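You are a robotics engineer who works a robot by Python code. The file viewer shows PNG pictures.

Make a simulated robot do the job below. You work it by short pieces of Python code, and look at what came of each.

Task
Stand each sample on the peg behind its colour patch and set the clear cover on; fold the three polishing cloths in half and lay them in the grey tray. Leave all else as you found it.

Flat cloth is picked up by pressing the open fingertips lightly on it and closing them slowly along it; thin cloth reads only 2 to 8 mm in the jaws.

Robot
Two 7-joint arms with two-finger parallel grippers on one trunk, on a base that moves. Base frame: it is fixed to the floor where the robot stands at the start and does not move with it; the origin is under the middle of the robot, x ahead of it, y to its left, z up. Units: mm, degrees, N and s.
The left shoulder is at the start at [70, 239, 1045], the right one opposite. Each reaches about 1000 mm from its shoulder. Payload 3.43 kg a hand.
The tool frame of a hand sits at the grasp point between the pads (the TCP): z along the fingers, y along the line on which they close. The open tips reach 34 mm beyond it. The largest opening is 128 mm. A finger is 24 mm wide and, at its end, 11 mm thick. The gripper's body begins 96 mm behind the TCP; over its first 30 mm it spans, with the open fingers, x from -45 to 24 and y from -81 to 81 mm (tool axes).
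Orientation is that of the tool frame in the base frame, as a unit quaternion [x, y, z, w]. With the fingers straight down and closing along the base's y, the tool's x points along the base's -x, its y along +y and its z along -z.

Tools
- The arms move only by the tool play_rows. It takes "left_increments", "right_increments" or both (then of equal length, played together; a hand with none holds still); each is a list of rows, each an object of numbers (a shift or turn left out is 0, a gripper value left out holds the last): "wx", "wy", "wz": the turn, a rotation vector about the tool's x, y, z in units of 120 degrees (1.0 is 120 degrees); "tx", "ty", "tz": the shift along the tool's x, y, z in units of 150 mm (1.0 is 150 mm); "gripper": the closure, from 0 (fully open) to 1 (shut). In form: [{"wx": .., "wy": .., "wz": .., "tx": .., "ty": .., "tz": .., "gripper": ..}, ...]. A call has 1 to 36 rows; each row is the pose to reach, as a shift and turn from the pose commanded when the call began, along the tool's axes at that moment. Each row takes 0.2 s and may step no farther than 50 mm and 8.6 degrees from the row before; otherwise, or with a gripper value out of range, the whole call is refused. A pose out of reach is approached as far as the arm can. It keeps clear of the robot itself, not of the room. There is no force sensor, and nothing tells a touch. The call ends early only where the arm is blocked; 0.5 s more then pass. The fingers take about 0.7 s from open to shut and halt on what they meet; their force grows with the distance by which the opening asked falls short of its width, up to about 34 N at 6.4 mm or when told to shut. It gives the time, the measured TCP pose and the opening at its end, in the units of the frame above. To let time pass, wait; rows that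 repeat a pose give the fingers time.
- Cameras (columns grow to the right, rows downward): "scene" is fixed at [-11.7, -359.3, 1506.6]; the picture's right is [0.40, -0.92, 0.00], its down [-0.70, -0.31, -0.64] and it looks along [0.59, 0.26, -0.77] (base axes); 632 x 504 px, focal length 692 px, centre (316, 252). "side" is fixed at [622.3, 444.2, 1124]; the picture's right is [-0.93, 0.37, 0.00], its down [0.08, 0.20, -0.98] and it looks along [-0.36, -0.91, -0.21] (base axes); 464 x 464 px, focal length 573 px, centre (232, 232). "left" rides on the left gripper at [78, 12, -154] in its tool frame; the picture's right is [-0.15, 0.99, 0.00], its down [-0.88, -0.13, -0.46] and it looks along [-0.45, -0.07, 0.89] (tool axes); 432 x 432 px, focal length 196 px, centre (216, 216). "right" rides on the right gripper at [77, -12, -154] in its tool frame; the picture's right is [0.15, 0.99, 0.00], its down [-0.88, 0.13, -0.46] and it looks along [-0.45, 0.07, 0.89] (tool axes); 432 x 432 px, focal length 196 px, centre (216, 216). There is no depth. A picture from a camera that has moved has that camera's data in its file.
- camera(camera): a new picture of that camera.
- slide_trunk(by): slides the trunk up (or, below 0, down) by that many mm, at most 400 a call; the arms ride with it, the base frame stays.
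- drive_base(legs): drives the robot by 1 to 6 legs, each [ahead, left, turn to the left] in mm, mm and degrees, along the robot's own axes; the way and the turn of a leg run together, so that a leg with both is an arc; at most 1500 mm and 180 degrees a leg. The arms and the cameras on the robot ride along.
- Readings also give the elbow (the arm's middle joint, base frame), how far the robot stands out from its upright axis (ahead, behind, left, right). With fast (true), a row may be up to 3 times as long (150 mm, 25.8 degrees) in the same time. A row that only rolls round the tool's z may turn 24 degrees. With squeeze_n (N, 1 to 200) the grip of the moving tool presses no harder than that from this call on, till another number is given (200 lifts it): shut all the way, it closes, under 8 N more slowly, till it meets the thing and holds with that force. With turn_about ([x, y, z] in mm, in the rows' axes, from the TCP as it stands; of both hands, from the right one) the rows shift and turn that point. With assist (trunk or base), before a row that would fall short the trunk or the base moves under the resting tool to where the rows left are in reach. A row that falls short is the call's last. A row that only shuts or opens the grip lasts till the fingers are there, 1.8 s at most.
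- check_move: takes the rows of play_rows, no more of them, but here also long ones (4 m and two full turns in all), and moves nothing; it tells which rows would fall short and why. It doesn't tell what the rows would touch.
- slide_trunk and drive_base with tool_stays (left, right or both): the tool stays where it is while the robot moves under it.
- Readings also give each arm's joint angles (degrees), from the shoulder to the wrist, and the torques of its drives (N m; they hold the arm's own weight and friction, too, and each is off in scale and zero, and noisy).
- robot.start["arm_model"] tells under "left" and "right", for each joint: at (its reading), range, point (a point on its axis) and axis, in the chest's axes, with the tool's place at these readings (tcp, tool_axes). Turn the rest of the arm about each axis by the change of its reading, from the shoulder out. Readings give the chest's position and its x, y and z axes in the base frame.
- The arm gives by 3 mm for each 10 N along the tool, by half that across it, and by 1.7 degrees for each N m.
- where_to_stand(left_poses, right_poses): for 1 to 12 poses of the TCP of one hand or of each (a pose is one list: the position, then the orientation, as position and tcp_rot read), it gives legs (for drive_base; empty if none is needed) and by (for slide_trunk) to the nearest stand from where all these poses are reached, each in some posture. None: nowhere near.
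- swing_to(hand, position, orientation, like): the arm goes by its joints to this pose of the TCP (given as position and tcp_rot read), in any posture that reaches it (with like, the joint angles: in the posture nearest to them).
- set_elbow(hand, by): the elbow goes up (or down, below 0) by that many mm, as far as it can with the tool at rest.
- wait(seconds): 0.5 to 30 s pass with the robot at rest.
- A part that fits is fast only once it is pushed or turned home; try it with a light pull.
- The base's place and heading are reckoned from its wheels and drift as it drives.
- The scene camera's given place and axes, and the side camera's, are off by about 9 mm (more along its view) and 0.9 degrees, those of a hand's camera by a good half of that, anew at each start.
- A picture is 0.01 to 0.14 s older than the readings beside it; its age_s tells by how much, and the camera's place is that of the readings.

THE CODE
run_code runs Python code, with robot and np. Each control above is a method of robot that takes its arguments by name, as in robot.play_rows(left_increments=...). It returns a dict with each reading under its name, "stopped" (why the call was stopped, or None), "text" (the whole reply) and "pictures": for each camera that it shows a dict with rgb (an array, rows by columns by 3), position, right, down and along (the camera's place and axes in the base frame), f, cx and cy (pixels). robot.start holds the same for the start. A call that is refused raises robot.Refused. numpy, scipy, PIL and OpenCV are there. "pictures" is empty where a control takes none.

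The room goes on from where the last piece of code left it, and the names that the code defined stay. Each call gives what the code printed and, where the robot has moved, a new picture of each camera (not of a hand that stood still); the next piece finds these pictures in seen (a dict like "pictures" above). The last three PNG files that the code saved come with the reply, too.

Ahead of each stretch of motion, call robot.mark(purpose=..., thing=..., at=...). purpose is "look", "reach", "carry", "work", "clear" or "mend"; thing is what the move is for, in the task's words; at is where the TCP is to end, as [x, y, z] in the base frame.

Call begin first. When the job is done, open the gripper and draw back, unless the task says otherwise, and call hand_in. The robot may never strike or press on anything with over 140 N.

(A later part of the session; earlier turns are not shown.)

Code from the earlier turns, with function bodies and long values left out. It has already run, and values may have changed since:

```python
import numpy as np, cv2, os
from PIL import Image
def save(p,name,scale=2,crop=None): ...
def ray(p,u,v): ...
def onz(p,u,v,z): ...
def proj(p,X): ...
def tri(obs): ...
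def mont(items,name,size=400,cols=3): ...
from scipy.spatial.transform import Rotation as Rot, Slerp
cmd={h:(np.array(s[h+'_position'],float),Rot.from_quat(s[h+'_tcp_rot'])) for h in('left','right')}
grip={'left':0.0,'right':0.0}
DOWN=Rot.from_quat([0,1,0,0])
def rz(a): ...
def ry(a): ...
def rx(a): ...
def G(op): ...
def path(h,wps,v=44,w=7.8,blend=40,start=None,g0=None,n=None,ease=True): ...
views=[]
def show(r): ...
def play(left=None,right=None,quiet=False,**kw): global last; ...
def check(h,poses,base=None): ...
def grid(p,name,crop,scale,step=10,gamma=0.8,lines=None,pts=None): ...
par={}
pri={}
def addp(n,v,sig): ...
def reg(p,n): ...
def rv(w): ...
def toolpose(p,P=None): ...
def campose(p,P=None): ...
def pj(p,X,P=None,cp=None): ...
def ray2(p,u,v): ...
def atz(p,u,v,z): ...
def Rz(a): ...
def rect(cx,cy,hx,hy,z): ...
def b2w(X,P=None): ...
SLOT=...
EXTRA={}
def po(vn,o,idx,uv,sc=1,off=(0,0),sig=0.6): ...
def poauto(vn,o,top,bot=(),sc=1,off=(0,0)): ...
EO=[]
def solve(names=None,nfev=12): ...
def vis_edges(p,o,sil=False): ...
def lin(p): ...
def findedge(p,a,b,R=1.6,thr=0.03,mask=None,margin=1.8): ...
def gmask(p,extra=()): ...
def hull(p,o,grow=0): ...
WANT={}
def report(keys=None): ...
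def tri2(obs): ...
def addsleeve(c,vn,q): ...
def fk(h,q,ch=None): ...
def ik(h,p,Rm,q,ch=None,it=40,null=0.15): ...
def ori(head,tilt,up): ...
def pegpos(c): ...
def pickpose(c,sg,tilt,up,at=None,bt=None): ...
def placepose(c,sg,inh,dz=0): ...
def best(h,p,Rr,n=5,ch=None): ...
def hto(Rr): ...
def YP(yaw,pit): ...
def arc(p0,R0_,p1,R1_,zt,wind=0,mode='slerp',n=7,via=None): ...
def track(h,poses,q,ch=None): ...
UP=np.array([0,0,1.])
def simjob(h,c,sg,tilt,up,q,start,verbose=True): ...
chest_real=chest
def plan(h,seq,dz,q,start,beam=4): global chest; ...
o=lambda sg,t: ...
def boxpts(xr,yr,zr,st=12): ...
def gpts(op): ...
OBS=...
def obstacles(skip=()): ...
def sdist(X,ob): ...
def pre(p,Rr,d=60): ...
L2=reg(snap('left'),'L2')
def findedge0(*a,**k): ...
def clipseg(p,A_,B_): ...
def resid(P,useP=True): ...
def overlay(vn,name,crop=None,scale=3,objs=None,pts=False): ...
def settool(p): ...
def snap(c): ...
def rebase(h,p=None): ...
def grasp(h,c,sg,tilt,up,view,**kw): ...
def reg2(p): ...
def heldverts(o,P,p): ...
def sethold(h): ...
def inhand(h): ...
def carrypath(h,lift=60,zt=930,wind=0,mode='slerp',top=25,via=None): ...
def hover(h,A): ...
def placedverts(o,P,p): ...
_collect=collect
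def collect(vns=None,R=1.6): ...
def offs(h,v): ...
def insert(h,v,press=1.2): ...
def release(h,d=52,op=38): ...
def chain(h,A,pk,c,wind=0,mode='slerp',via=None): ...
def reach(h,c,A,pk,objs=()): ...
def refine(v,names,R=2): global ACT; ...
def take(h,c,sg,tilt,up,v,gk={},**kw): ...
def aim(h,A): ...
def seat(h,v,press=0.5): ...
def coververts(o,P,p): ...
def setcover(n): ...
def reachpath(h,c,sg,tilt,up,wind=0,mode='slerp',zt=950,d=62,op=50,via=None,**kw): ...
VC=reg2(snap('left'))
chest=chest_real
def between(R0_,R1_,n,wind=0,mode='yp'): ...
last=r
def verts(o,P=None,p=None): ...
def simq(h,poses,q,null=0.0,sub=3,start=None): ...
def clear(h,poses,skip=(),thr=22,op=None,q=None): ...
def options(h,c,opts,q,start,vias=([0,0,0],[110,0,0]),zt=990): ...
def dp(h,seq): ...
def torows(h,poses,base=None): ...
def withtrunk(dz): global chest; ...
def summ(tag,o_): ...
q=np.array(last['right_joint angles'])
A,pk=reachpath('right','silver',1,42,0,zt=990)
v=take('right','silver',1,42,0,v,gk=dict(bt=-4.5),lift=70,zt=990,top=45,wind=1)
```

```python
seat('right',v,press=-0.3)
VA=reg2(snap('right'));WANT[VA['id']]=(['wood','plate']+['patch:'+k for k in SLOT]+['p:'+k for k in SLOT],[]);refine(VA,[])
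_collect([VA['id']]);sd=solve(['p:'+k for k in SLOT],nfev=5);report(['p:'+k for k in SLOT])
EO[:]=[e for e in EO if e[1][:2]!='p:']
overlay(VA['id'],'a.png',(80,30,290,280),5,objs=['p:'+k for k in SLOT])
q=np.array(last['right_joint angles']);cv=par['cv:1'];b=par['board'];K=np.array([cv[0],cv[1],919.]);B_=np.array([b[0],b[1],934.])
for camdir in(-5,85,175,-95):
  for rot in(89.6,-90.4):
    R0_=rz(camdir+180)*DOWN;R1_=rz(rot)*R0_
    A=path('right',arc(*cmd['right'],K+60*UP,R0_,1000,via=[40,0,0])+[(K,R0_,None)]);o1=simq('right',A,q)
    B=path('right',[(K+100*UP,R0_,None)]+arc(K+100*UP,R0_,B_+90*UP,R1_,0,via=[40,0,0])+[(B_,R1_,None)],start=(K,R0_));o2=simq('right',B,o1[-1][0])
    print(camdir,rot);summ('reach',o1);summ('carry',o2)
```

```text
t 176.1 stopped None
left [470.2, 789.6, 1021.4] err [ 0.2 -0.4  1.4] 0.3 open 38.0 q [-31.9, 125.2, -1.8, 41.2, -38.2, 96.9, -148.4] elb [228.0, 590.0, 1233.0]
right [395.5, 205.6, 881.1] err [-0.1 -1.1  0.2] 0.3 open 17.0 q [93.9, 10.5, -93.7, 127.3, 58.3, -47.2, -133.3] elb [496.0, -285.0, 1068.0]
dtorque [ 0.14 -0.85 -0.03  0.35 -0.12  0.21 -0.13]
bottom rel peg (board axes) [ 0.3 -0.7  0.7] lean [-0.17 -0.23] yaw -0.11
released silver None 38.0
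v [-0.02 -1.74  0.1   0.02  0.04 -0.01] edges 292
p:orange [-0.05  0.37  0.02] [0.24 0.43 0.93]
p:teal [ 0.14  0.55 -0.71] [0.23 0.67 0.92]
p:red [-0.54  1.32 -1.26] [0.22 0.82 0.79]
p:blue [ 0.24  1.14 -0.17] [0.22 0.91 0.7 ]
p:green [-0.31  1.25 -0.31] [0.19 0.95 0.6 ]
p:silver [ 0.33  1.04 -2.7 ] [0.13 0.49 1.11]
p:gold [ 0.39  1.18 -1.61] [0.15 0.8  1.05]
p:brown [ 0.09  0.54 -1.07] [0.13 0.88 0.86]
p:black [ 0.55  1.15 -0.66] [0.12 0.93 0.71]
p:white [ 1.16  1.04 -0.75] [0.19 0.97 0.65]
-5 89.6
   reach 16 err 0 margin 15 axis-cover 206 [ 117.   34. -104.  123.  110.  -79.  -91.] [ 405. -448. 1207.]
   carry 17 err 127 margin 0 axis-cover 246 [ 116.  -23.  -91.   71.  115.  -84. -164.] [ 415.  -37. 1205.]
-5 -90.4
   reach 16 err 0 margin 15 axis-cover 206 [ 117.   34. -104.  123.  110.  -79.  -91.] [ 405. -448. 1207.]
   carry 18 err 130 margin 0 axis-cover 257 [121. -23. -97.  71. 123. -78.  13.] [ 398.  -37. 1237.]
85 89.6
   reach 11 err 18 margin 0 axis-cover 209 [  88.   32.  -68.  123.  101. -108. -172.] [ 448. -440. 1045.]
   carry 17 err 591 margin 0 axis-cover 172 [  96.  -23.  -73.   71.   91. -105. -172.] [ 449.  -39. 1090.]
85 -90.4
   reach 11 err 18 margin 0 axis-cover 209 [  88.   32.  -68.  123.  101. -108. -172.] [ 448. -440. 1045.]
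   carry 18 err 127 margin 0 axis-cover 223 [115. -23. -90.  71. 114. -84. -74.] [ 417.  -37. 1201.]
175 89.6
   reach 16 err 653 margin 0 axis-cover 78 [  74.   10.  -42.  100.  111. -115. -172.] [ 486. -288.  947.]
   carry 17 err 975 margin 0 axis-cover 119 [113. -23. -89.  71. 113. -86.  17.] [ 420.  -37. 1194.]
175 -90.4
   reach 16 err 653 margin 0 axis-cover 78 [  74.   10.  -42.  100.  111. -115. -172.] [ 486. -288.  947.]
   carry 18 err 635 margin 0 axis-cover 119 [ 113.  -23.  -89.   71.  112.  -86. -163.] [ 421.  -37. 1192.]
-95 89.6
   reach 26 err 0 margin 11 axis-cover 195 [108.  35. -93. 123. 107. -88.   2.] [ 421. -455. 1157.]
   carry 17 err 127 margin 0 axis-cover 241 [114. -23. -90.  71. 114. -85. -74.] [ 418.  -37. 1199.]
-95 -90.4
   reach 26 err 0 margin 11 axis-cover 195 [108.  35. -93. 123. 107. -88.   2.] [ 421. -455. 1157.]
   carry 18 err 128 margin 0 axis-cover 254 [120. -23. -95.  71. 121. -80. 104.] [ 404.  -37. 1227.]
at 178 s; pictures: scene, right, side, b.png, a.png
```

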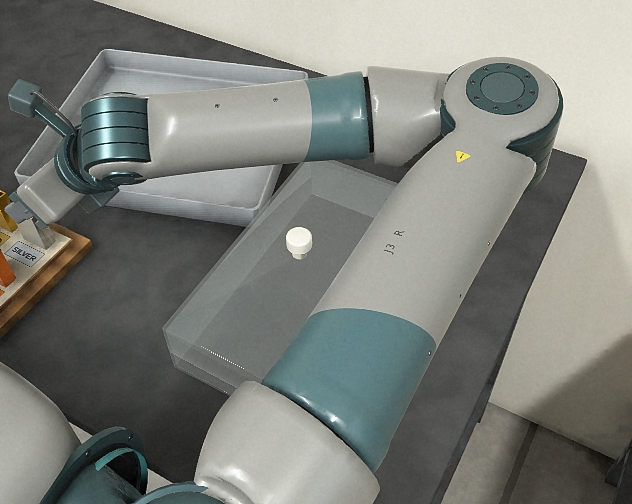

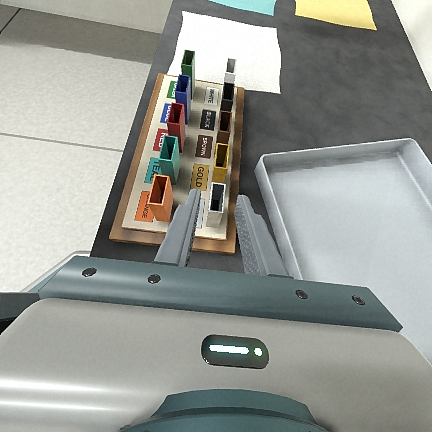

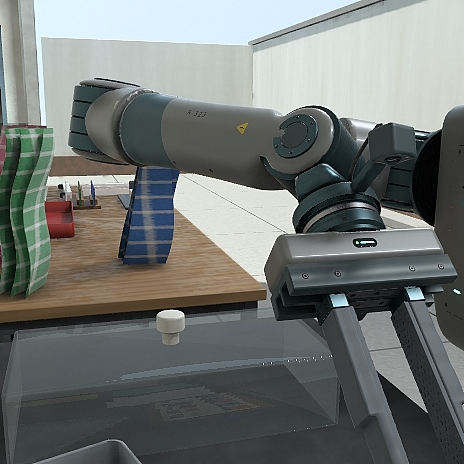

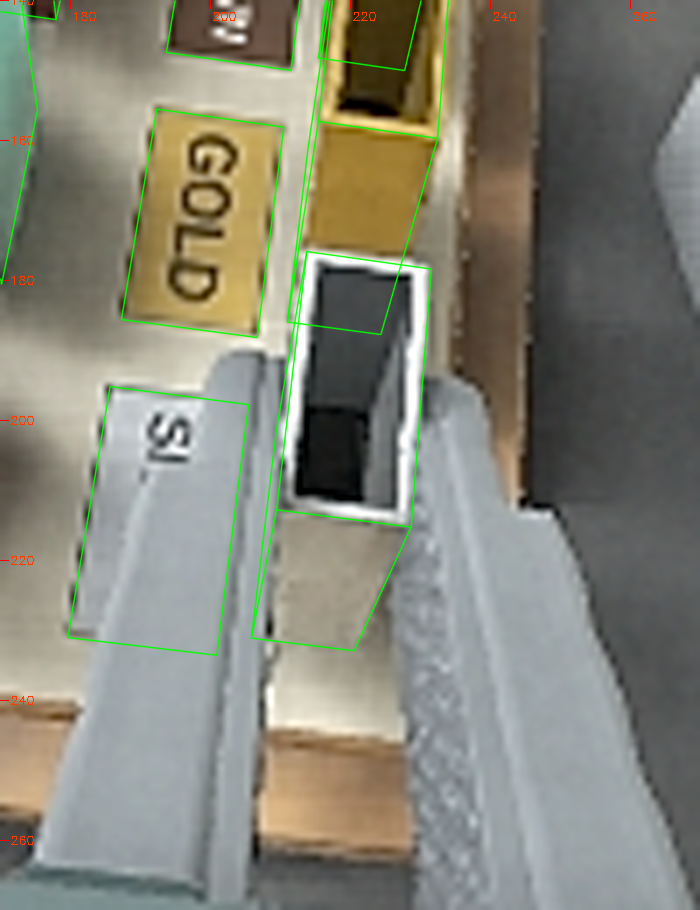

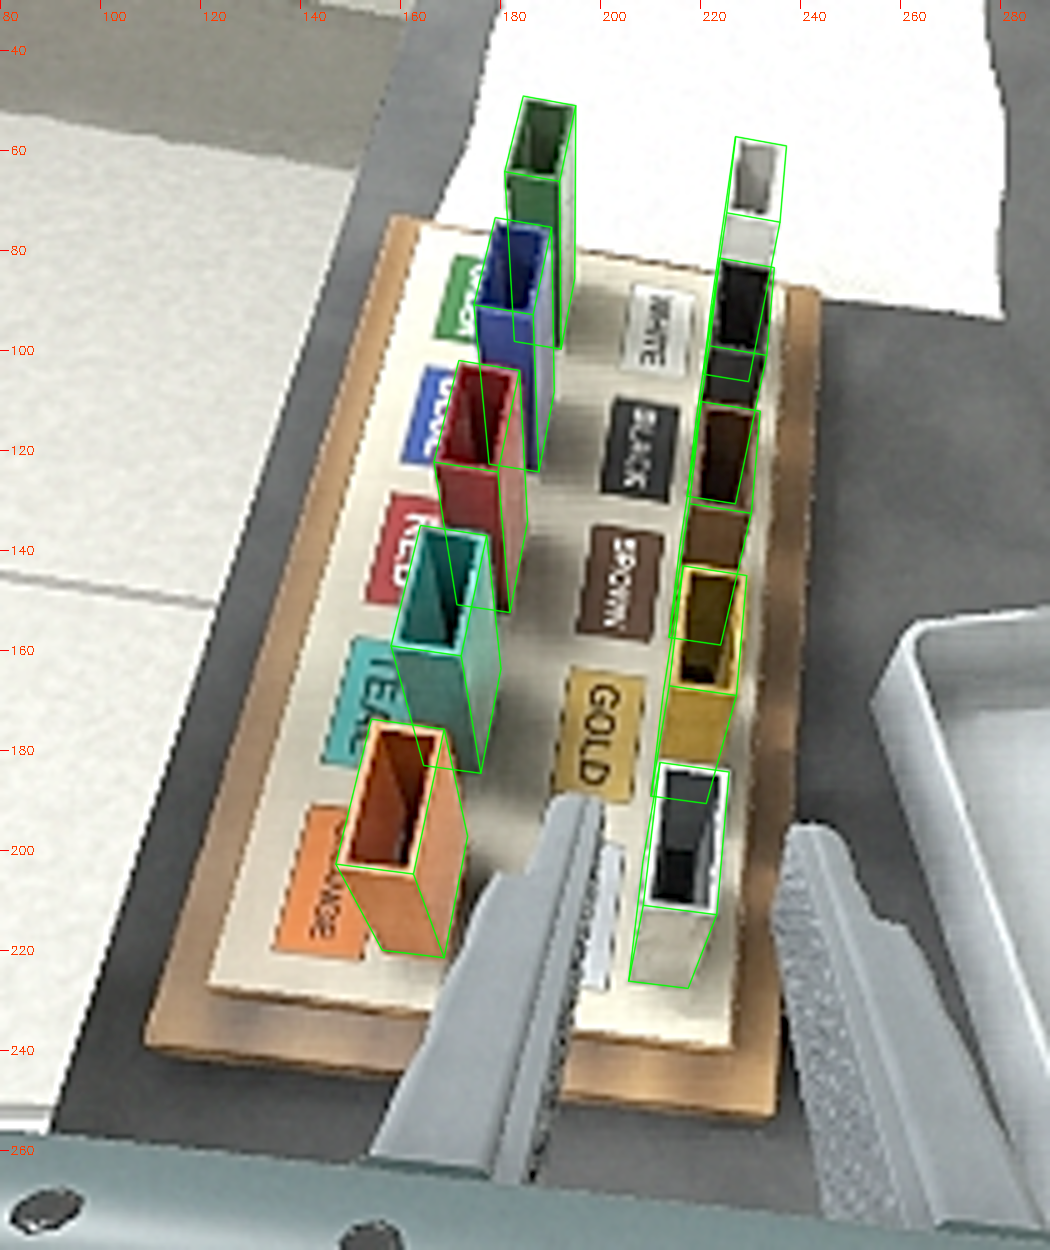

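```python
def withbase(d):
    global chest
    t0,R0c=chest_real()
    chest=(lambda r=None:(t0+np.array(d),R0c)) if d is not None else chest_real
R0_=rz(-5.2+180)*DOWN;R1_=rz(-90.4)*R0_
A=path('right',arc(*cmd['right'],K+60*UP,R0_,1000,via=[40,0,0]));o1=simq('right',A+[(K,R0_,None),(K+105*UP,R0_,None)],q)
for d in([0,330,0],[0,380,0],[0,430,0],[0,480,0]):
    withbase(d);ps=K+105*UP+d
    B=path('right',[(B_+90*UP,R1_,None),(B_,R1_,None)],start=(ps,R0_));o2=simq('right',B,o1[-1][0]);print(d);summ('carry',o2)
    withbase(None)
# cloth outlines from the pictures so far
def outline(p,test,z=801.):
    im=p['rgb'].astype(float);m=test(im).astype(np.uint8);m[gmask(p)>0]=0
    m=cv2.morphologyEx(m,cv2.MORPH_OPEN,np.ones((3,3),np.uint8));cs,_=cv2.findContours(m,cv2.RETR_EXTERNAL,cv2.CHAIN_APPROX_NONE)
    return cs
def topview(p,xr,yr,z=801.,sc=1.0):
    xs=np.arange(xr[1],xr[0],-1/sc);ys=np.arange(yr[1],yr[0],-1/sc);X,Y=np.meshgrid(xs,ys,indexing='ij');W=np.stack([X,Y,np.full_like(X,z)],-1)
    U=pj(p,W);o,Rc=campose(p);U[(W-o)@Rc[:,2]<5]=-99
    im=p['rgb'].copy();im[gmask(p)>0]//=3
    im=cv2.remap(im,(U[...,0]-.5).astype(np.float32),(U[...,1]-.5).astype(np.float32),cv2.INTER_LINEAR)
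    for x in range(-(-xr[0]//50)*50,xr[1],50):
        r_=int((xr[1]-x)*sc);cv2.line(im,(0,r_),(10,r_),(255,0,0),1);cv2.putText(im,str(x),(12,r_+4),0,.4,(255,60,0),1)
    for y in range(-(-yr[0]//50)*50,yr[1],50):
        c_=int((yr[1]-y)*sc);cv2.line(im,(c_,0),(c_,10),(255,0,0),1);cv2.putText(im,str(y),(c_-12,22),0,.4,(255,60,0),1)
    return im
Image.fromarray(np.vstack([topview(p,(250,1020),(450,1500),sc=.7) for p in(VC,VA)])).save('a.png')
print(atz(L2,227,247,800).round(),atz(L2,425,163,800).round())
```

```text
[0, 330, 0]
   carry 15 err 0 margin 17 axis-cover 280 [ 142.    6. -117.  127.  130.  -50.    9.] [ 348.   81. 1369.]
[0, 380, 0]
   carry 15 err 0 margin 12 axis-cover 292 [ 141.   13. -118.  132.  126.  -52.    9.] [ 347.   77. 1364.]
[0, 430, 0]
   carry 15 err 0 margin 7 axis-cover 309 [ 141.   21. -120.  137.  123.  -55.    8.] [ 342.   69. 1350.]
[0, 480, 0]
   carry 15 err 0 margin 4 axis-cover 331 [ 140.   30. -120.  140.  120.  -59.    6.] [ 330.   57. 1328.]
[1009. 1112.  800.] [326. 797. 800.]
at 178 s; pictures: a.png
```

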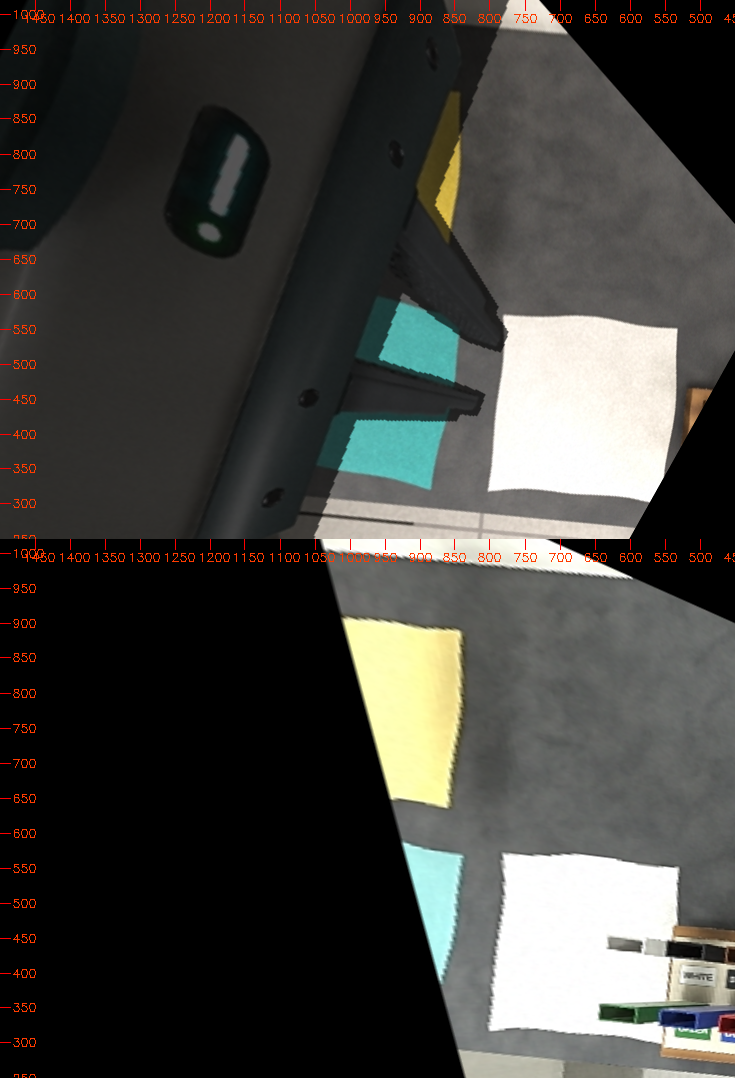

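```python
A=path('right',arc(*cmd['right'],K+62*UP,R0_,995,via=[40,0,0]));g0=grip['right']
A=[(a,b_,g0+(G(62)-g0)*min(1,(k+1)/6)) for k,(a,b_,g) in enumerate(A)]
clear('right',A+[(K,R0_,G(62))]);assert 'every row' in check('right',A+[(K,R0_,None),(K+105*UP,R0_,None)])['text']
robot.mark(purpose='reach',thing='clear cover',at=K.round().tolist())
play(right=A)
v=reg2(snap('right'));WANT[v['id']]=(['cv:1'],[]);vs=reg2(snap('side'));WANT[vs['id']]=(['cv:1'],[])
collect([vs['id']]);refine(v,['cv:1'])
overlay(v['id'],'a.png');overlay(vs['id'],'b.png',(0,230,400,464),3)
cv=par['cv:1'];print([pj(v,[cv[0],cv[1],z]).round(1) for z in(879,894,912)],[pj(vs,[cv[0],cv[1],z]).round(1) for z in(879,894,912)])
```

```text
clearances 15 rows {'fing/cover': (6, 14), 'fing/knob': (15, 14)} end q [ 117.   34. -104.  123.  110.  -79.  -91.] elbow [ 405. -449. 1206.] ik err 0.0
every row is in reach
t 180.9 stopped None
left [470.1, 789.5, 1021.2] err [ 0.1 -0.5  1.2] 0.3 open 38.0 q [-32.2, 125.2, -1.7, 41.0, -38.1, 96.9, -148.5] elb [229.0, 590.0, 1232.0]
right [471.6, -121.4, 980.6] err [ 0.9 -0.6 -0.4] 0.4 open 62.0 q [122.0, 34.1, -100.1, 119.3, 116.8, -84.5, -93.4] elb [389.0, -453.0, 1234.0]
cv:1 [ 470.7 -120.8   -5.2] change [ 0.  0. -0.]
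v [ 1.12 -0.6  -0.23 -0.03 -0.07 -0.03] edges 57
[array([216.9, 184.8]), array([216.9, 188.3]), array([217., 193.])] [array([170.8, 342.2]), array([170.6, 329.2]), array([170.4, 313.5])]
at 181 s; pictures: scene, right, side, a.png, b.png
```

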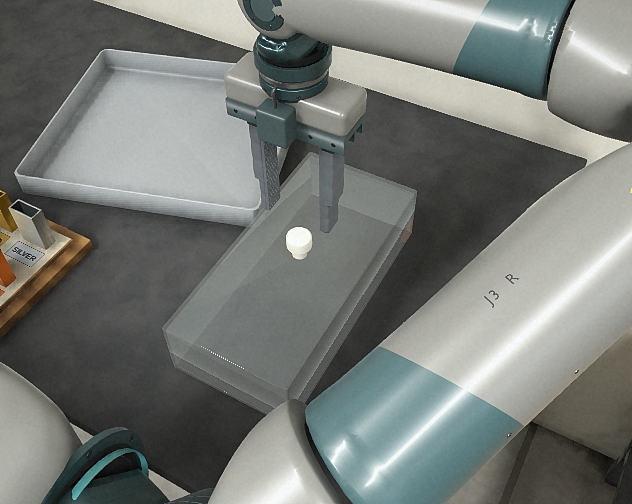

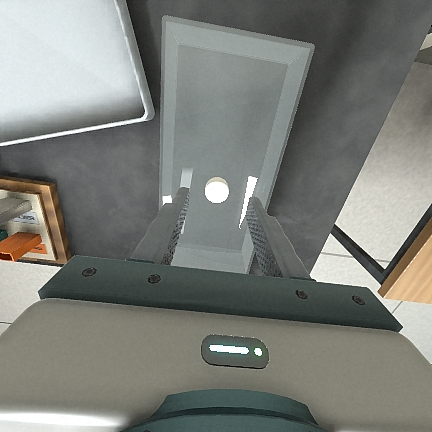

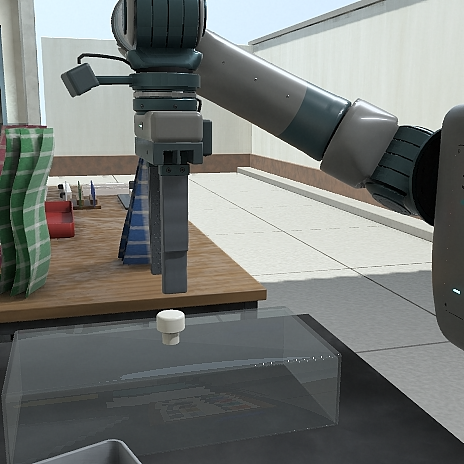

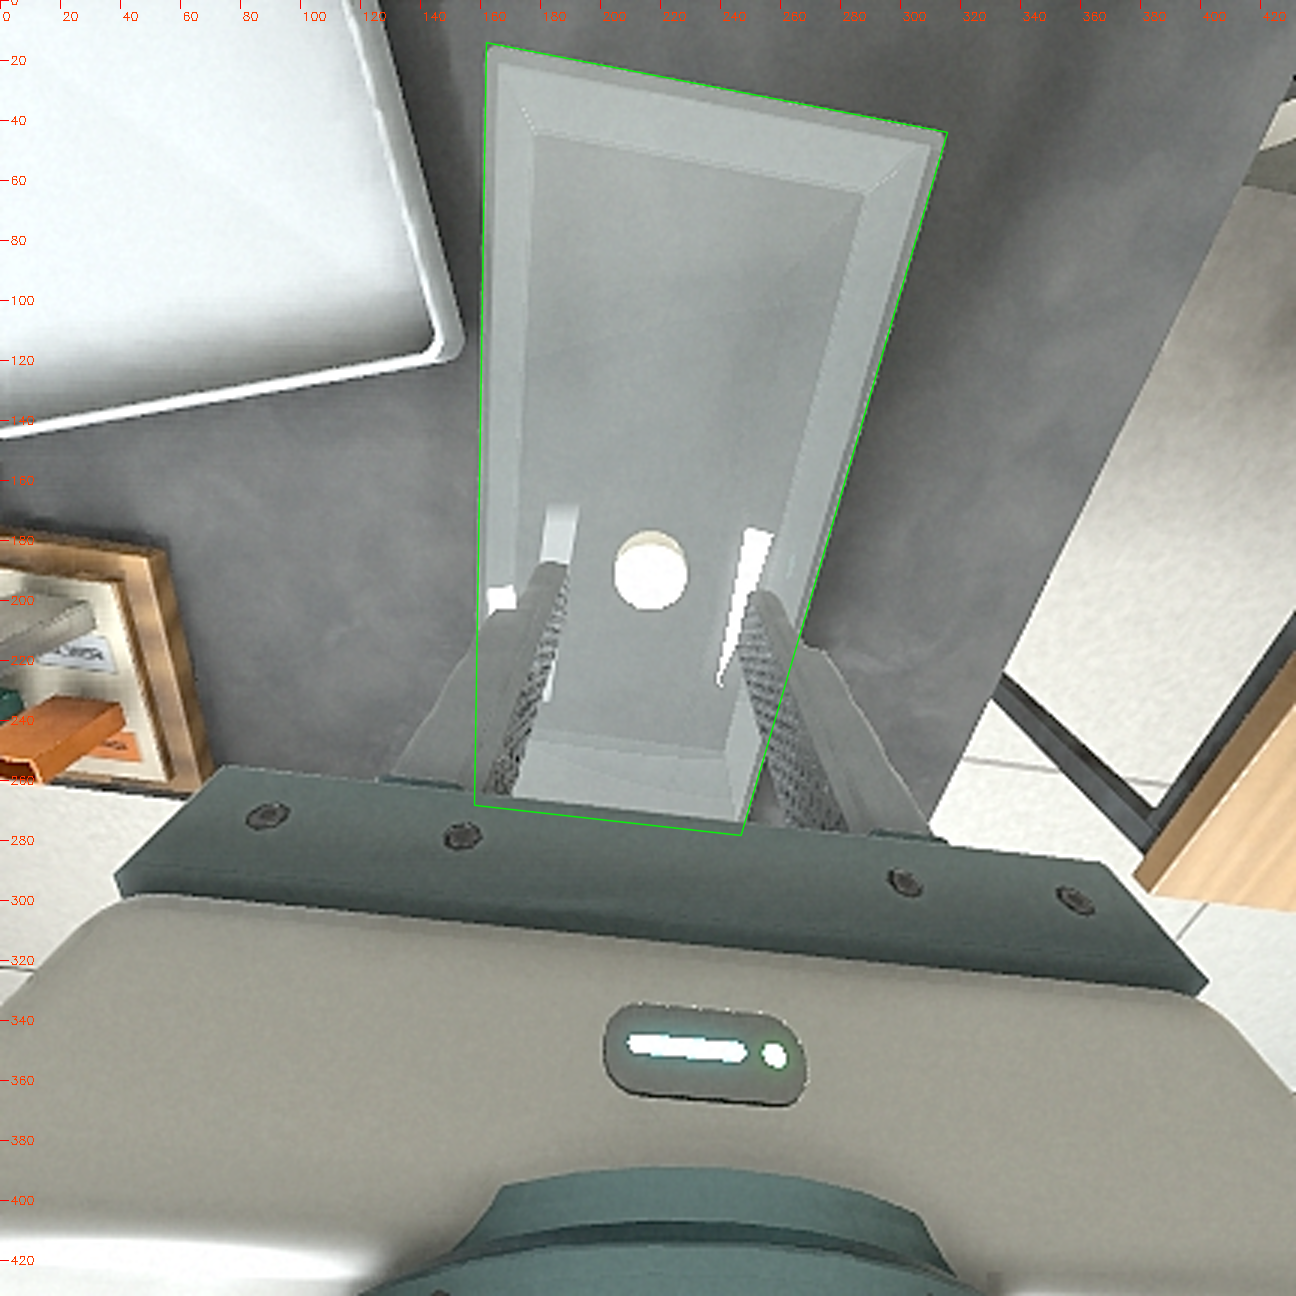

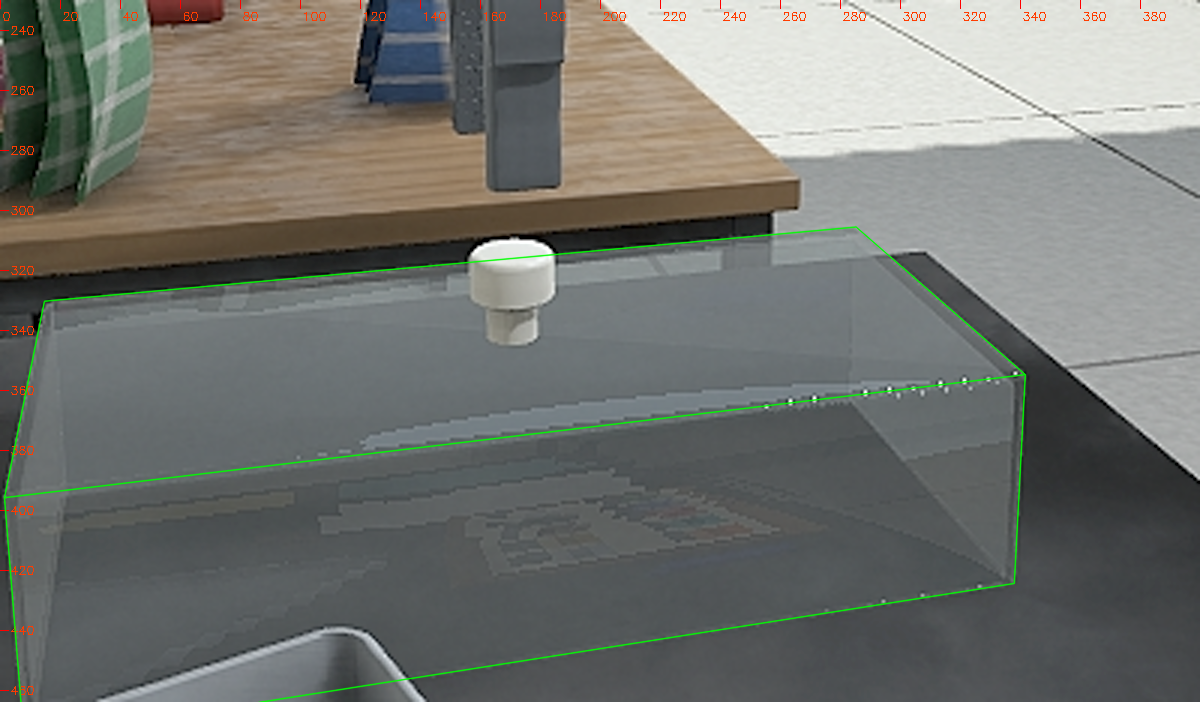

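```python
e=par['v_'+v['id']];Kg=np.array([cv[0],cv[1],919.])-e[:3]*.7
rebase('right')
robot.mark(purpose='reach',thing='clear cover',at=Kg.round().tolist())
play(right=path('right',[(Kg,R0_,None)],v=24)+[(Kg,R0_,1.0)],squeeze_n=200)
assert 24<last['right_opening']<33
vg=reg2(rebase('right'));tq0=np.array(last['right_joint torques'])
def hcover(o,P,p):
    q=P[o];d=P['cvdim'];X=np.r_[rect(0,0,d[0],d[1],-d[2]-22),rect(0,0,d[0],d[1],-22)]
    t_,Rt=toolpose(p,P);return (X@(rv(q[3:])@HRC).T+q[:3])@Rt.T+t_
EXTRA['hc']=hcover
HRC=vg['tr'].as_matrix().T@Rz(cv[2])
c0=vg['tr'].inv().apply(np.array([cv[0],cv[1],par['z0'][0]+par['cvdim'][2]+22])-e[:3]*.7-vg['tp']);print(c0);c0[1]=0
addp('hc:0',list(c0)+[0,0,0],[1.5,.4,1,1,1.5,2])
Kl=cmd['right'][0]+108*UP
robot.mark(purpose='carry',thing='clear cover',at=B_.round().tolist())
play(right=path('right',[(Kl,R0_,None)],v=30))
v=reg2(snap('right'));WANT[v['id']]=(['hc:0'],[]);vs=reg2(snap('side'));overlay(v['id'],'a.png',scale=2)
t,Rt=toolpose(v);V=verts('hc:0',None,v)
grid(vs,'b.png',(0,130,400,400),3,20,lines=[pj(vs,V[[i,j]]) for i,j in[(0,1),(1,2),(2,3),(3,0),(4,5),(5,6),(6,7),(7,4)]])
print('dtq',(np.array(last['right_joint torques'])-tq0).round(2))
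```

```text
t 182.9 stopped None
left [470.0, 789.6, 1021.4] err [ 0.  -0.4  1.4] 0.3 open 38.0 q [-32.1, 125.2, -1.7, 41.0, -38.1, 96.8, -148.5] elb [228.0, 590.0, 1233.0]
right [469.2, -120.1, 918.6] err [-0.7  0.2 -0.6] 0.2 open 29.2 q [117.1, 33.8, -103.6, 123.2, 109.9, -79.8, -89.6] elb [406.0, -451.0, 1205.0]
[ 0.40656877 -0.0664061  17.16162736]
t 184.5 stopped None
left [470.3, 789.4, 1021.2] err [ 0.3 -0.6  1.2] 0.3 open 38.0 q [-32.2, 125.2, -1.7, 40.9, -38.1, 97.0, -148.6] elb [229.0, 590.0, 1232.0]
right [469.0, -120.5, 1026.8] err [-0.5 -0.2  0.3] 0.1 open 29.2 q [125.7, 33.5, -97.9, 115.8, 121.7, -88.5, -94.9] elb [377.0, -449.0, 1256.0]
dtq [ 0.62 -0.37  0.38 -1.63  0.3  -0.08 -0.01]
at 184 s; pictures: scene, right, side, a.png, b.png
```

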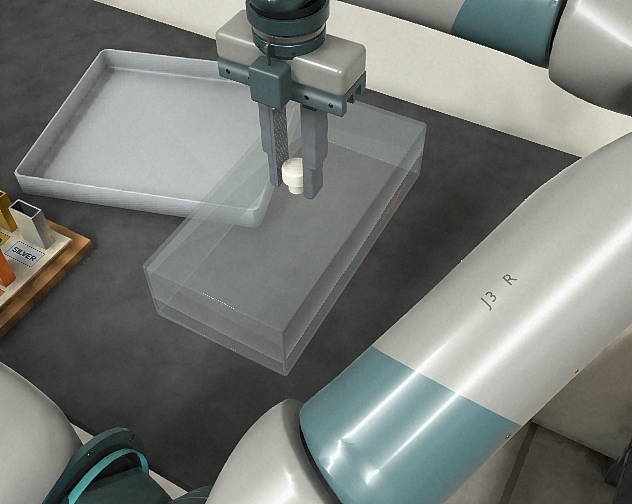

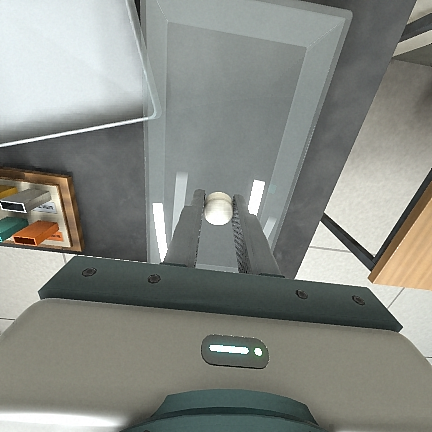

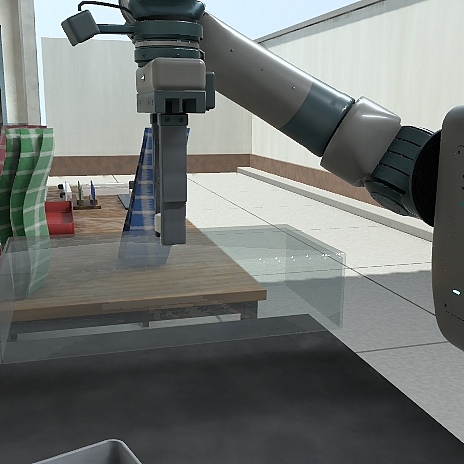

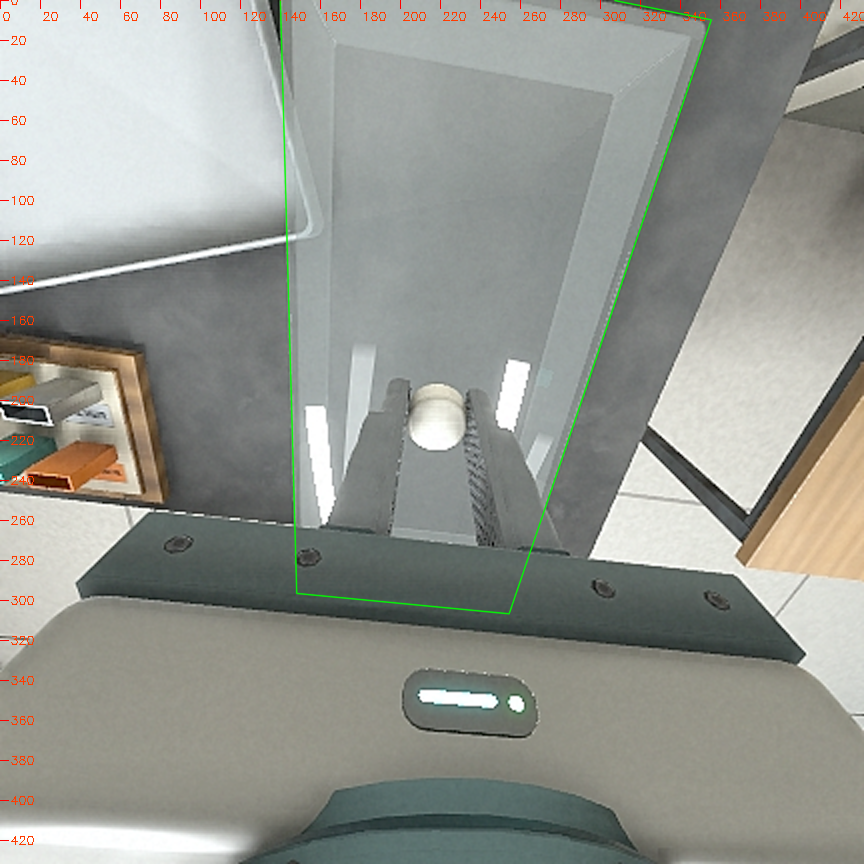

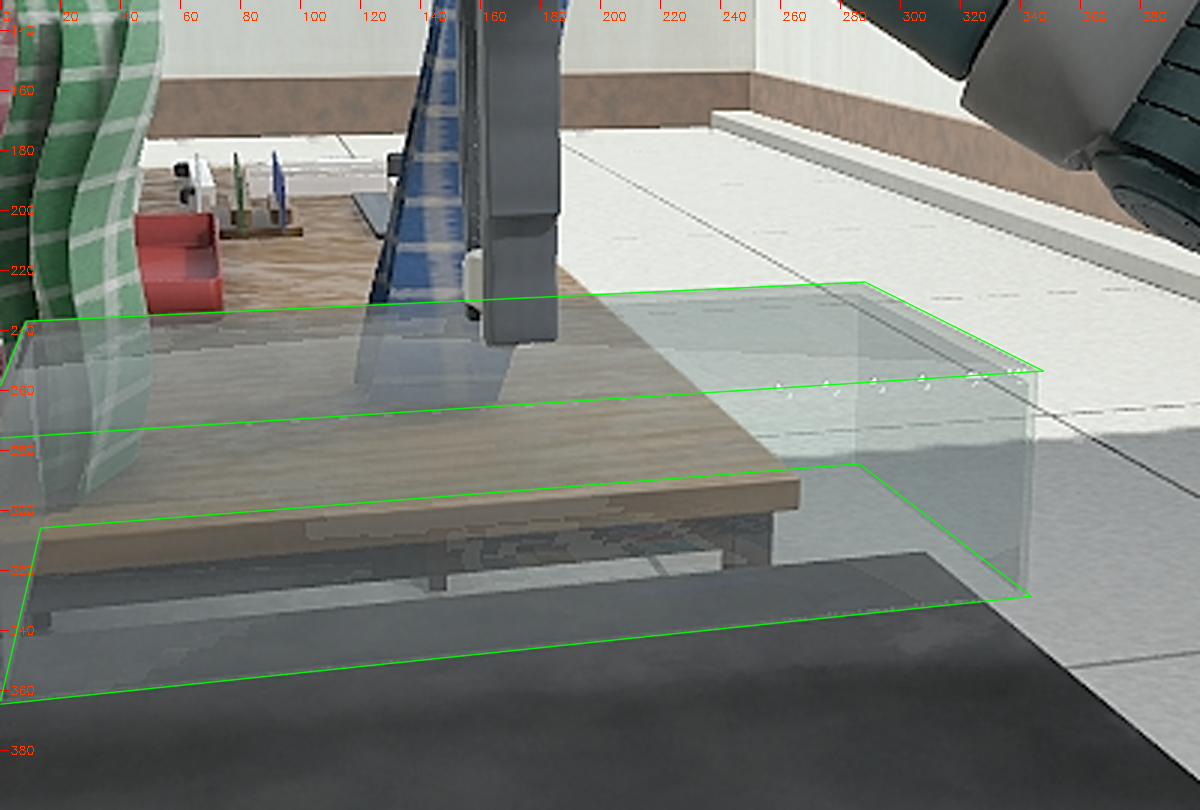

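```python
robot.mark(purpose='carry',thing='clear cover',at=B_.round().tolist())
r=robot.drive_base(legs=[[0,400,0]]);last=r;print(r['text'])
vl=reg2(rebase('left'));v=reg2(rebase('right'))
WANT[v['id']]=(['hc:0','wood','plate']+['p:'+k for k in SLOT],[]);overlay(v['id'],'a.png')
Image.fromarray(topview(vl,(200,1050),(650,1400),sc=1)).save('b.png');VL2=vl
```

```text
t: 187.5
left_position: [465.0, 1198.7, 1020.5]
left_tcp_rot: [-0.577, 0.814, -0.042, -0.057]
left_opening: 38.0
left_joint angles: [-32.2, 125.2, -1.7, 40.8, -38.1, 97.0, -148.6]
left_joint torques: [11.58, 29.04, 2.44, -6.53, 0.26, -0.06, 0.1]
left_elbow: [225.0, 997.0, 1231.0]
right_position: [470.8, 289.4, 1026.8]
right_tcp_rot: [0.999, -0.043, 0.0, 0.001]
right_opening: 29.2
right_joint angles: [125.7, 33.4, -97.9, 115.7, 121.7, -88.5, -94.9]
right_joint torques: [25.29, -2.56, 9.22, -4.22, 0.04, -0.03, -0.05]
right_elbow: [382.0, -40.0, 1256.0]
trunk travel left (down, up): [-521.0, 419.0]
robot x, y, heading: [1.0, 404.8, 0.2]
stands out: [570.0, 300.0, 880.0, 520.0]
chest position: [4.5, 407.2, 1040.2]
chest axes: [[1.0, 0.0074, -0.0038], [-0.0075, 1.0, -0.0021], [0.0037, 0.0021, 1.0]]
at 187 s; pictures: scene, right, left, side, a.png, b.png
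```

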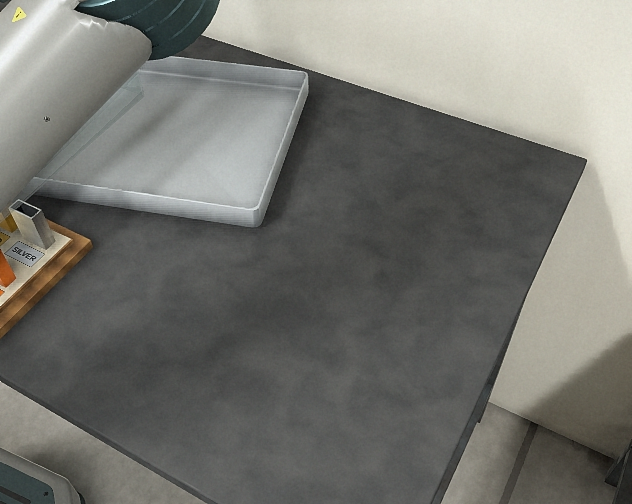

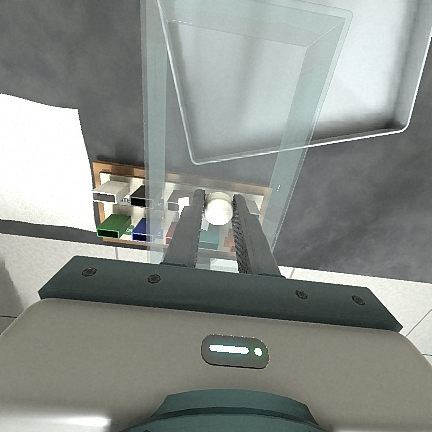

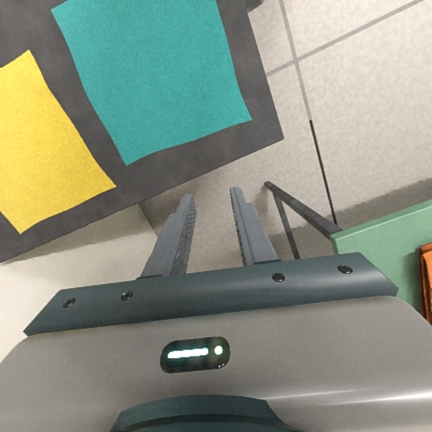

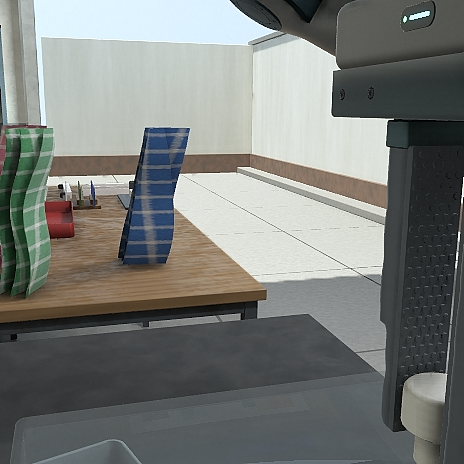

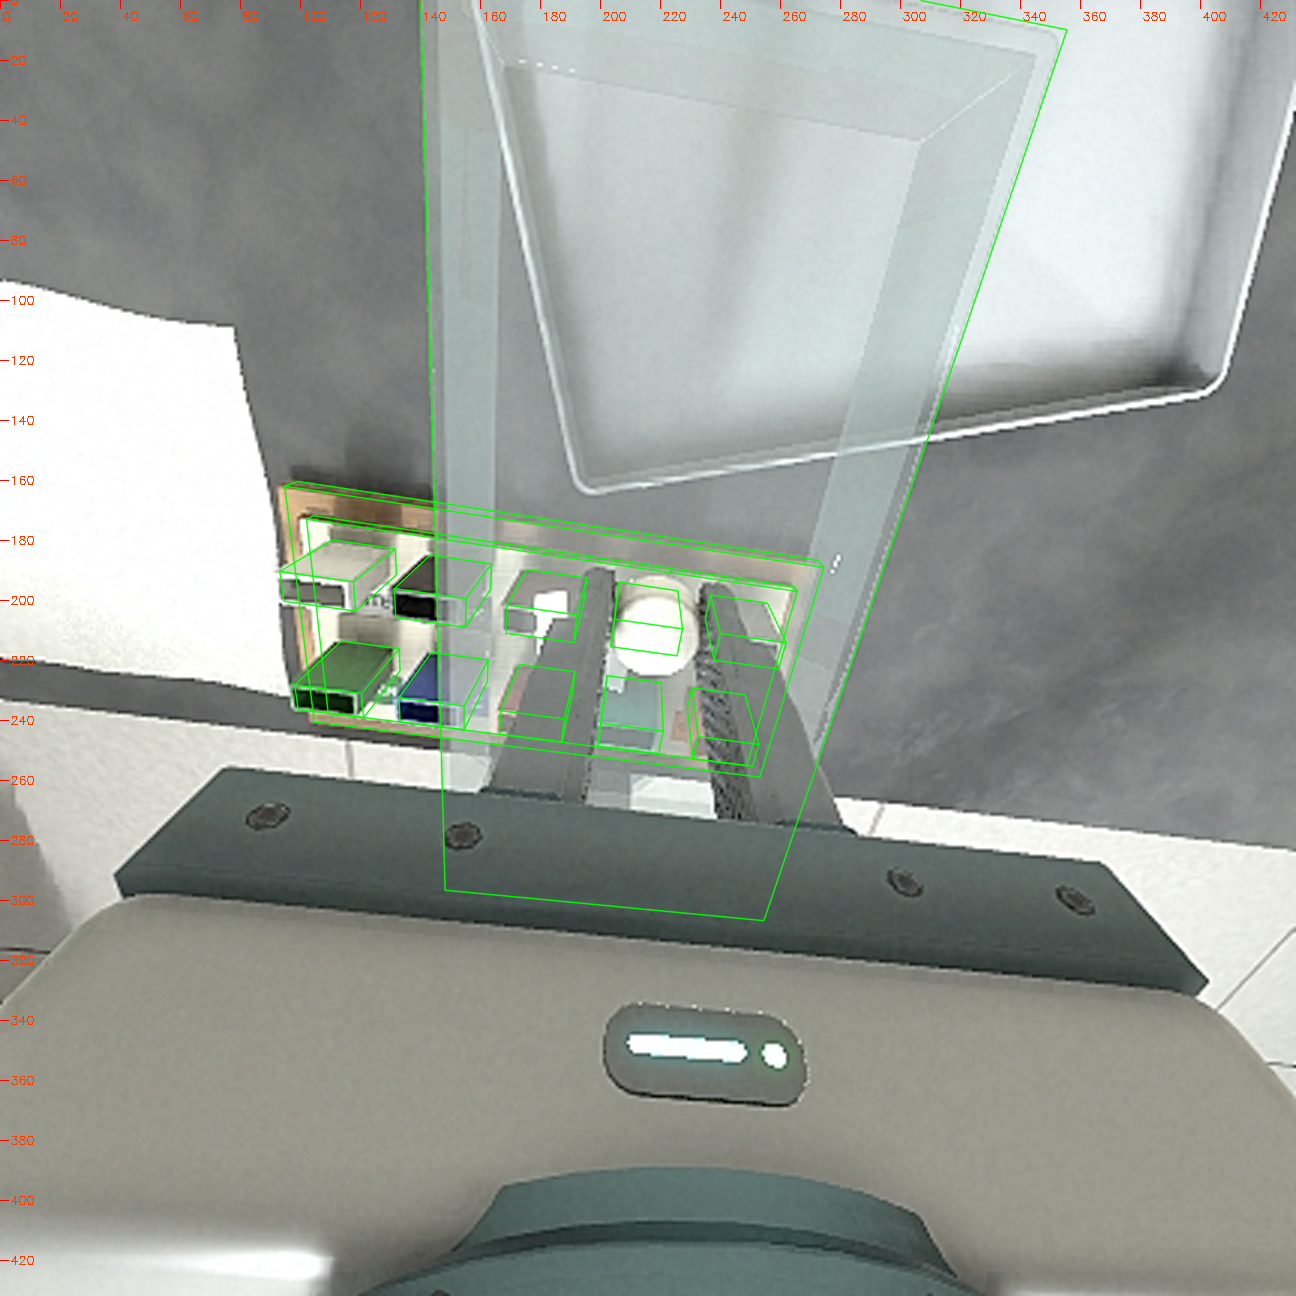

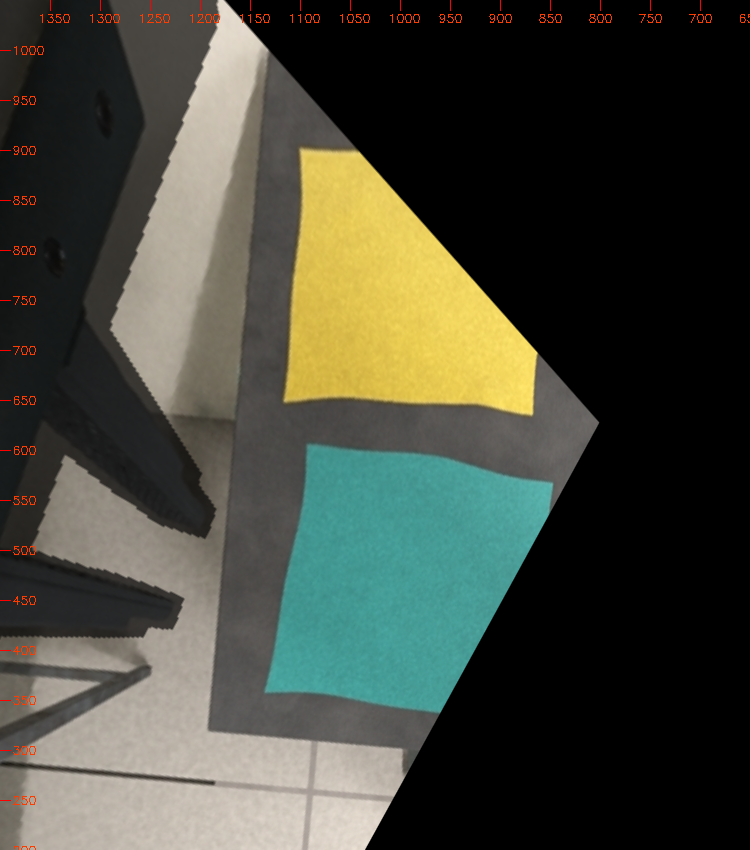

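```python
def loose(v,m=np.zeros(6),sg=(4,4,1,.12,.12,.5)):
    par['v_'+v['id']]=np.array(m,float);pri['v_'+v['id']]=(np.array(m,float),np.array(sg,float))
loose(v,[0,-3,0,0,0,0])
WANT[v['id']]=(['wood','plate','p:white','p:green'],[[(138,0),(360,0),(262,310),(146,300)]])
for it in range(2): _collect([v['id']],R=2.5);solve(['v_'+v['id']],nfev=6)
e=par['v_'+v['id']].copy();print('offset',e.round(2))
EO[:]=[x for x in EO if x[0]!=v['id']]
# in-hand pose from the picture taken just after the lift
vh=[p for p in views if p.get('id') in WANT and WANT[p['id']][0]==['hc:0']][0]
for R_ in(4,2,1.6): collect([vh['id']],R=R_);sd=solve(['hc:0'],nfev=6)
report(['hc:0']);overlay(vh['id'],'a.png',(120,0,380,290),4,pts=True)
def covertarget(e,dz=0):
    q=par['hc:0'];Rin=rv(q[3:])@HRC;b=par['board']
    Rt=Rz(b[2]-90)@Rin.T;c=np.array([b[0],b[1],par['z0'][0]+par['wood'][2]+par['cvdim'][2]+22+dz])
    return c-Rt@q[:3]-e[:3],Rot.from_rotvec(-e[3:],degrees=True)*Rot.from_matrix(Rt)
pt,Rt_=covertarget(e,88);print(pt,cmd['right'][0],Rt_.as_matrix().round(3))
A=path('right',[(pt,Rt_,None)],w=7)
for k in('cover','knob'): OBS.pop(k,None)
clear('right',A);rr=check('right',A+[(covertarget(e)[0],Rt_,None)])
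```

```text
offset [ 1.47 -4.94  1.73  0.02  0.06  0.02]
hc:0 [-0.28  0.04 16.93  0.28 -0.14 -0.1 ] [0.32 0.35 0.36 0.38 0.21 0.09]
[ 356.93053539  358.90754622 1019.42429467] [ 471.10536121  289.19257419 1026.66966183] [[-0.102 -0.995 -0.007]
 [-0.995  0.102  0.   ]
 [ 0.001  0.007 -1.   ]]
clearances 14 rows {} end q [ 146.   21. -112.  128.  136.  -65.    2.] elbow [ 314.   46. 1375.] ik err 0.0
every row is in reach
at 187 s; pictures: scene, side, a.png
```

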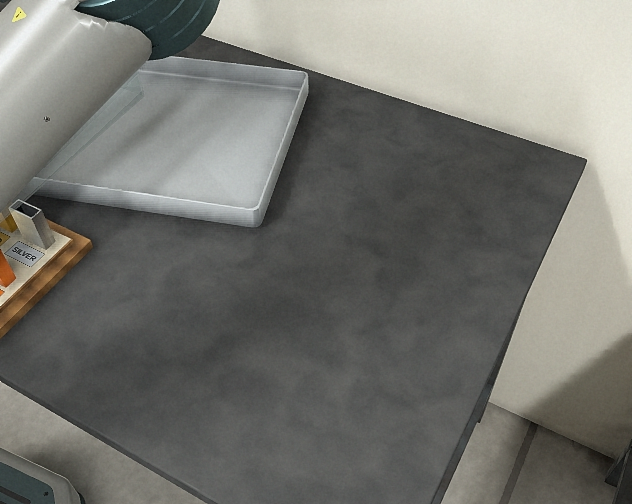

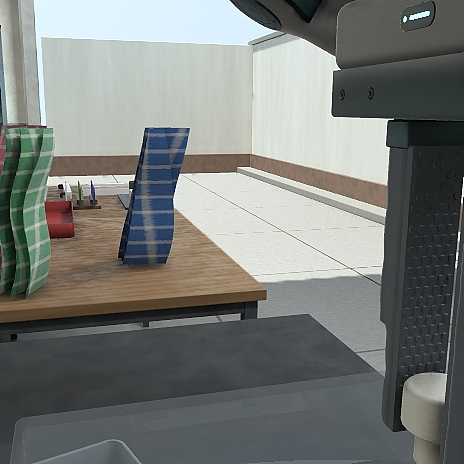

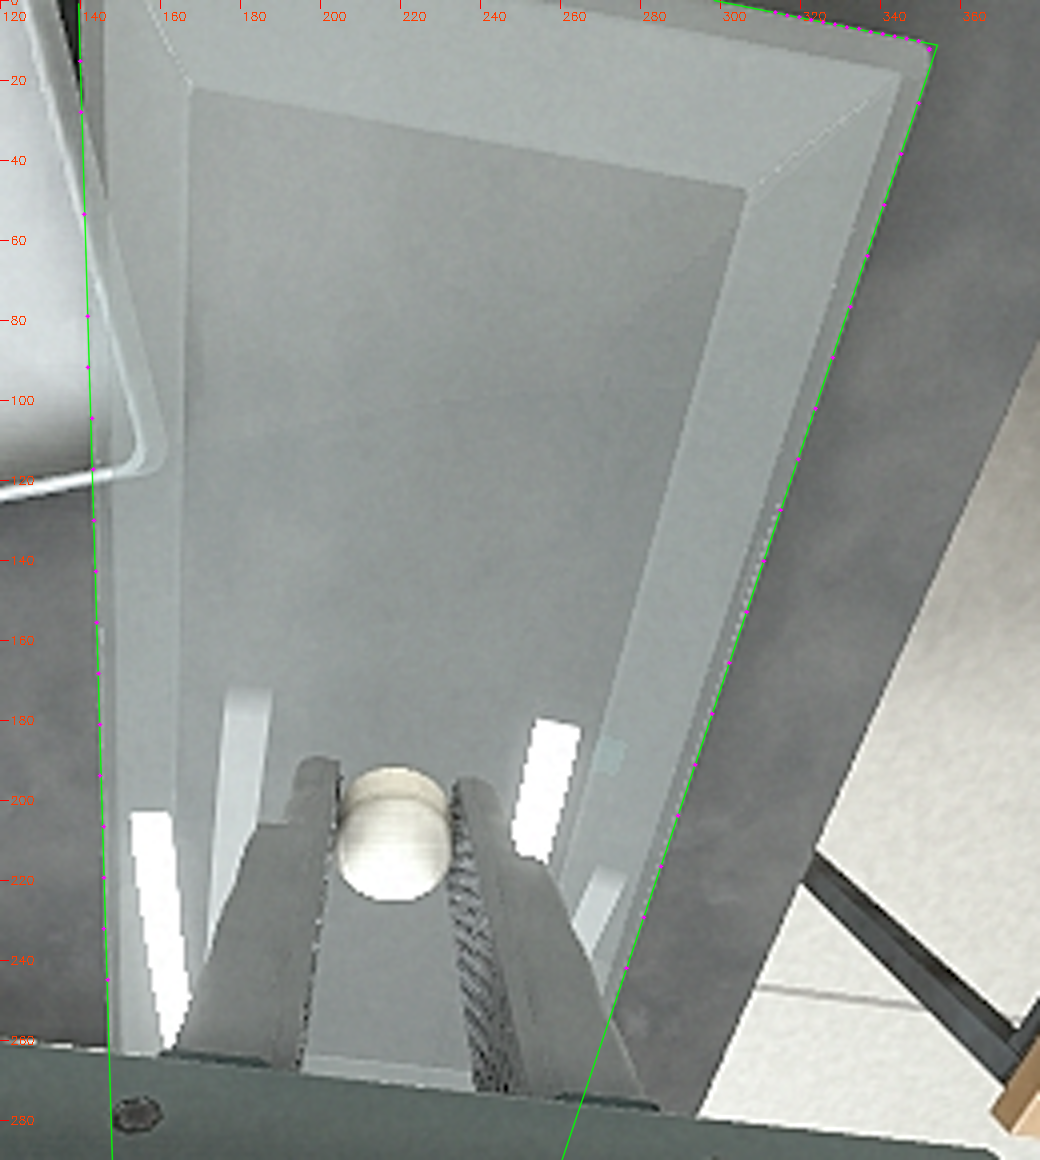

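```python
pri['hc:0'][1][3]=0.1;sd=solve(['hc:0'],nfev=6);report(['hc:0'])
e[2]=0.8;e[3:5]=0
pt,Rt_=covertarget(e,86)
A=path('right',[(pt,Rt_,None)],w=7)
robot.mark(purpose='carry',thing='clear cover',at=covertarget(e)[0].round().tolist())
play(right=A)
v=reg2(snap('right'));loose(v,e,(2,2,1,.1,.1,.3));WANT[v['id']]=(['wood','plate'],[])
overlay(v['id'],'a.png',(100,0,400,290),4,objs=['wood','plate','hc:0'])
vs=reg2(snap('scene'));V=verts('hc:0',None,v)
grid(vs,'b.png',(0,100,200,360),4,20,lines=[pj(vs,V[[i,j]]) for i,j in[(0,1),(1,2),(2,3),(3,0),(4,5),(5,6),(6,7),(7,4)]])
```

```text
hc:0 [-0.37 -0.17 16.98  0.02 -0.15 -0.11] [0.29 0.16 0.36 0.1  0.21 0.09]
t 191.2 stopped None
left [465.1, 1197.9, 1021.2] err [ 0.5 -0.7  0.8] 0.1 open 38.0 q [-32.2, 125.3, -1.7, 40.9, -38.1, 97.0, -148.5] elb [225.0, 996.0, 1232.0]
right [356.6, 358.5, 1018.7] err [-0.  -0.3  0.3] 0.1 open 29.2 q [146.3, 21.0, -111.3, 128.0, 136.6, -65.3, 2.1] elb [311.0, 43.0, 1375.0]
at 191 s; pictures: scene, right, side, a.png, b.png
```

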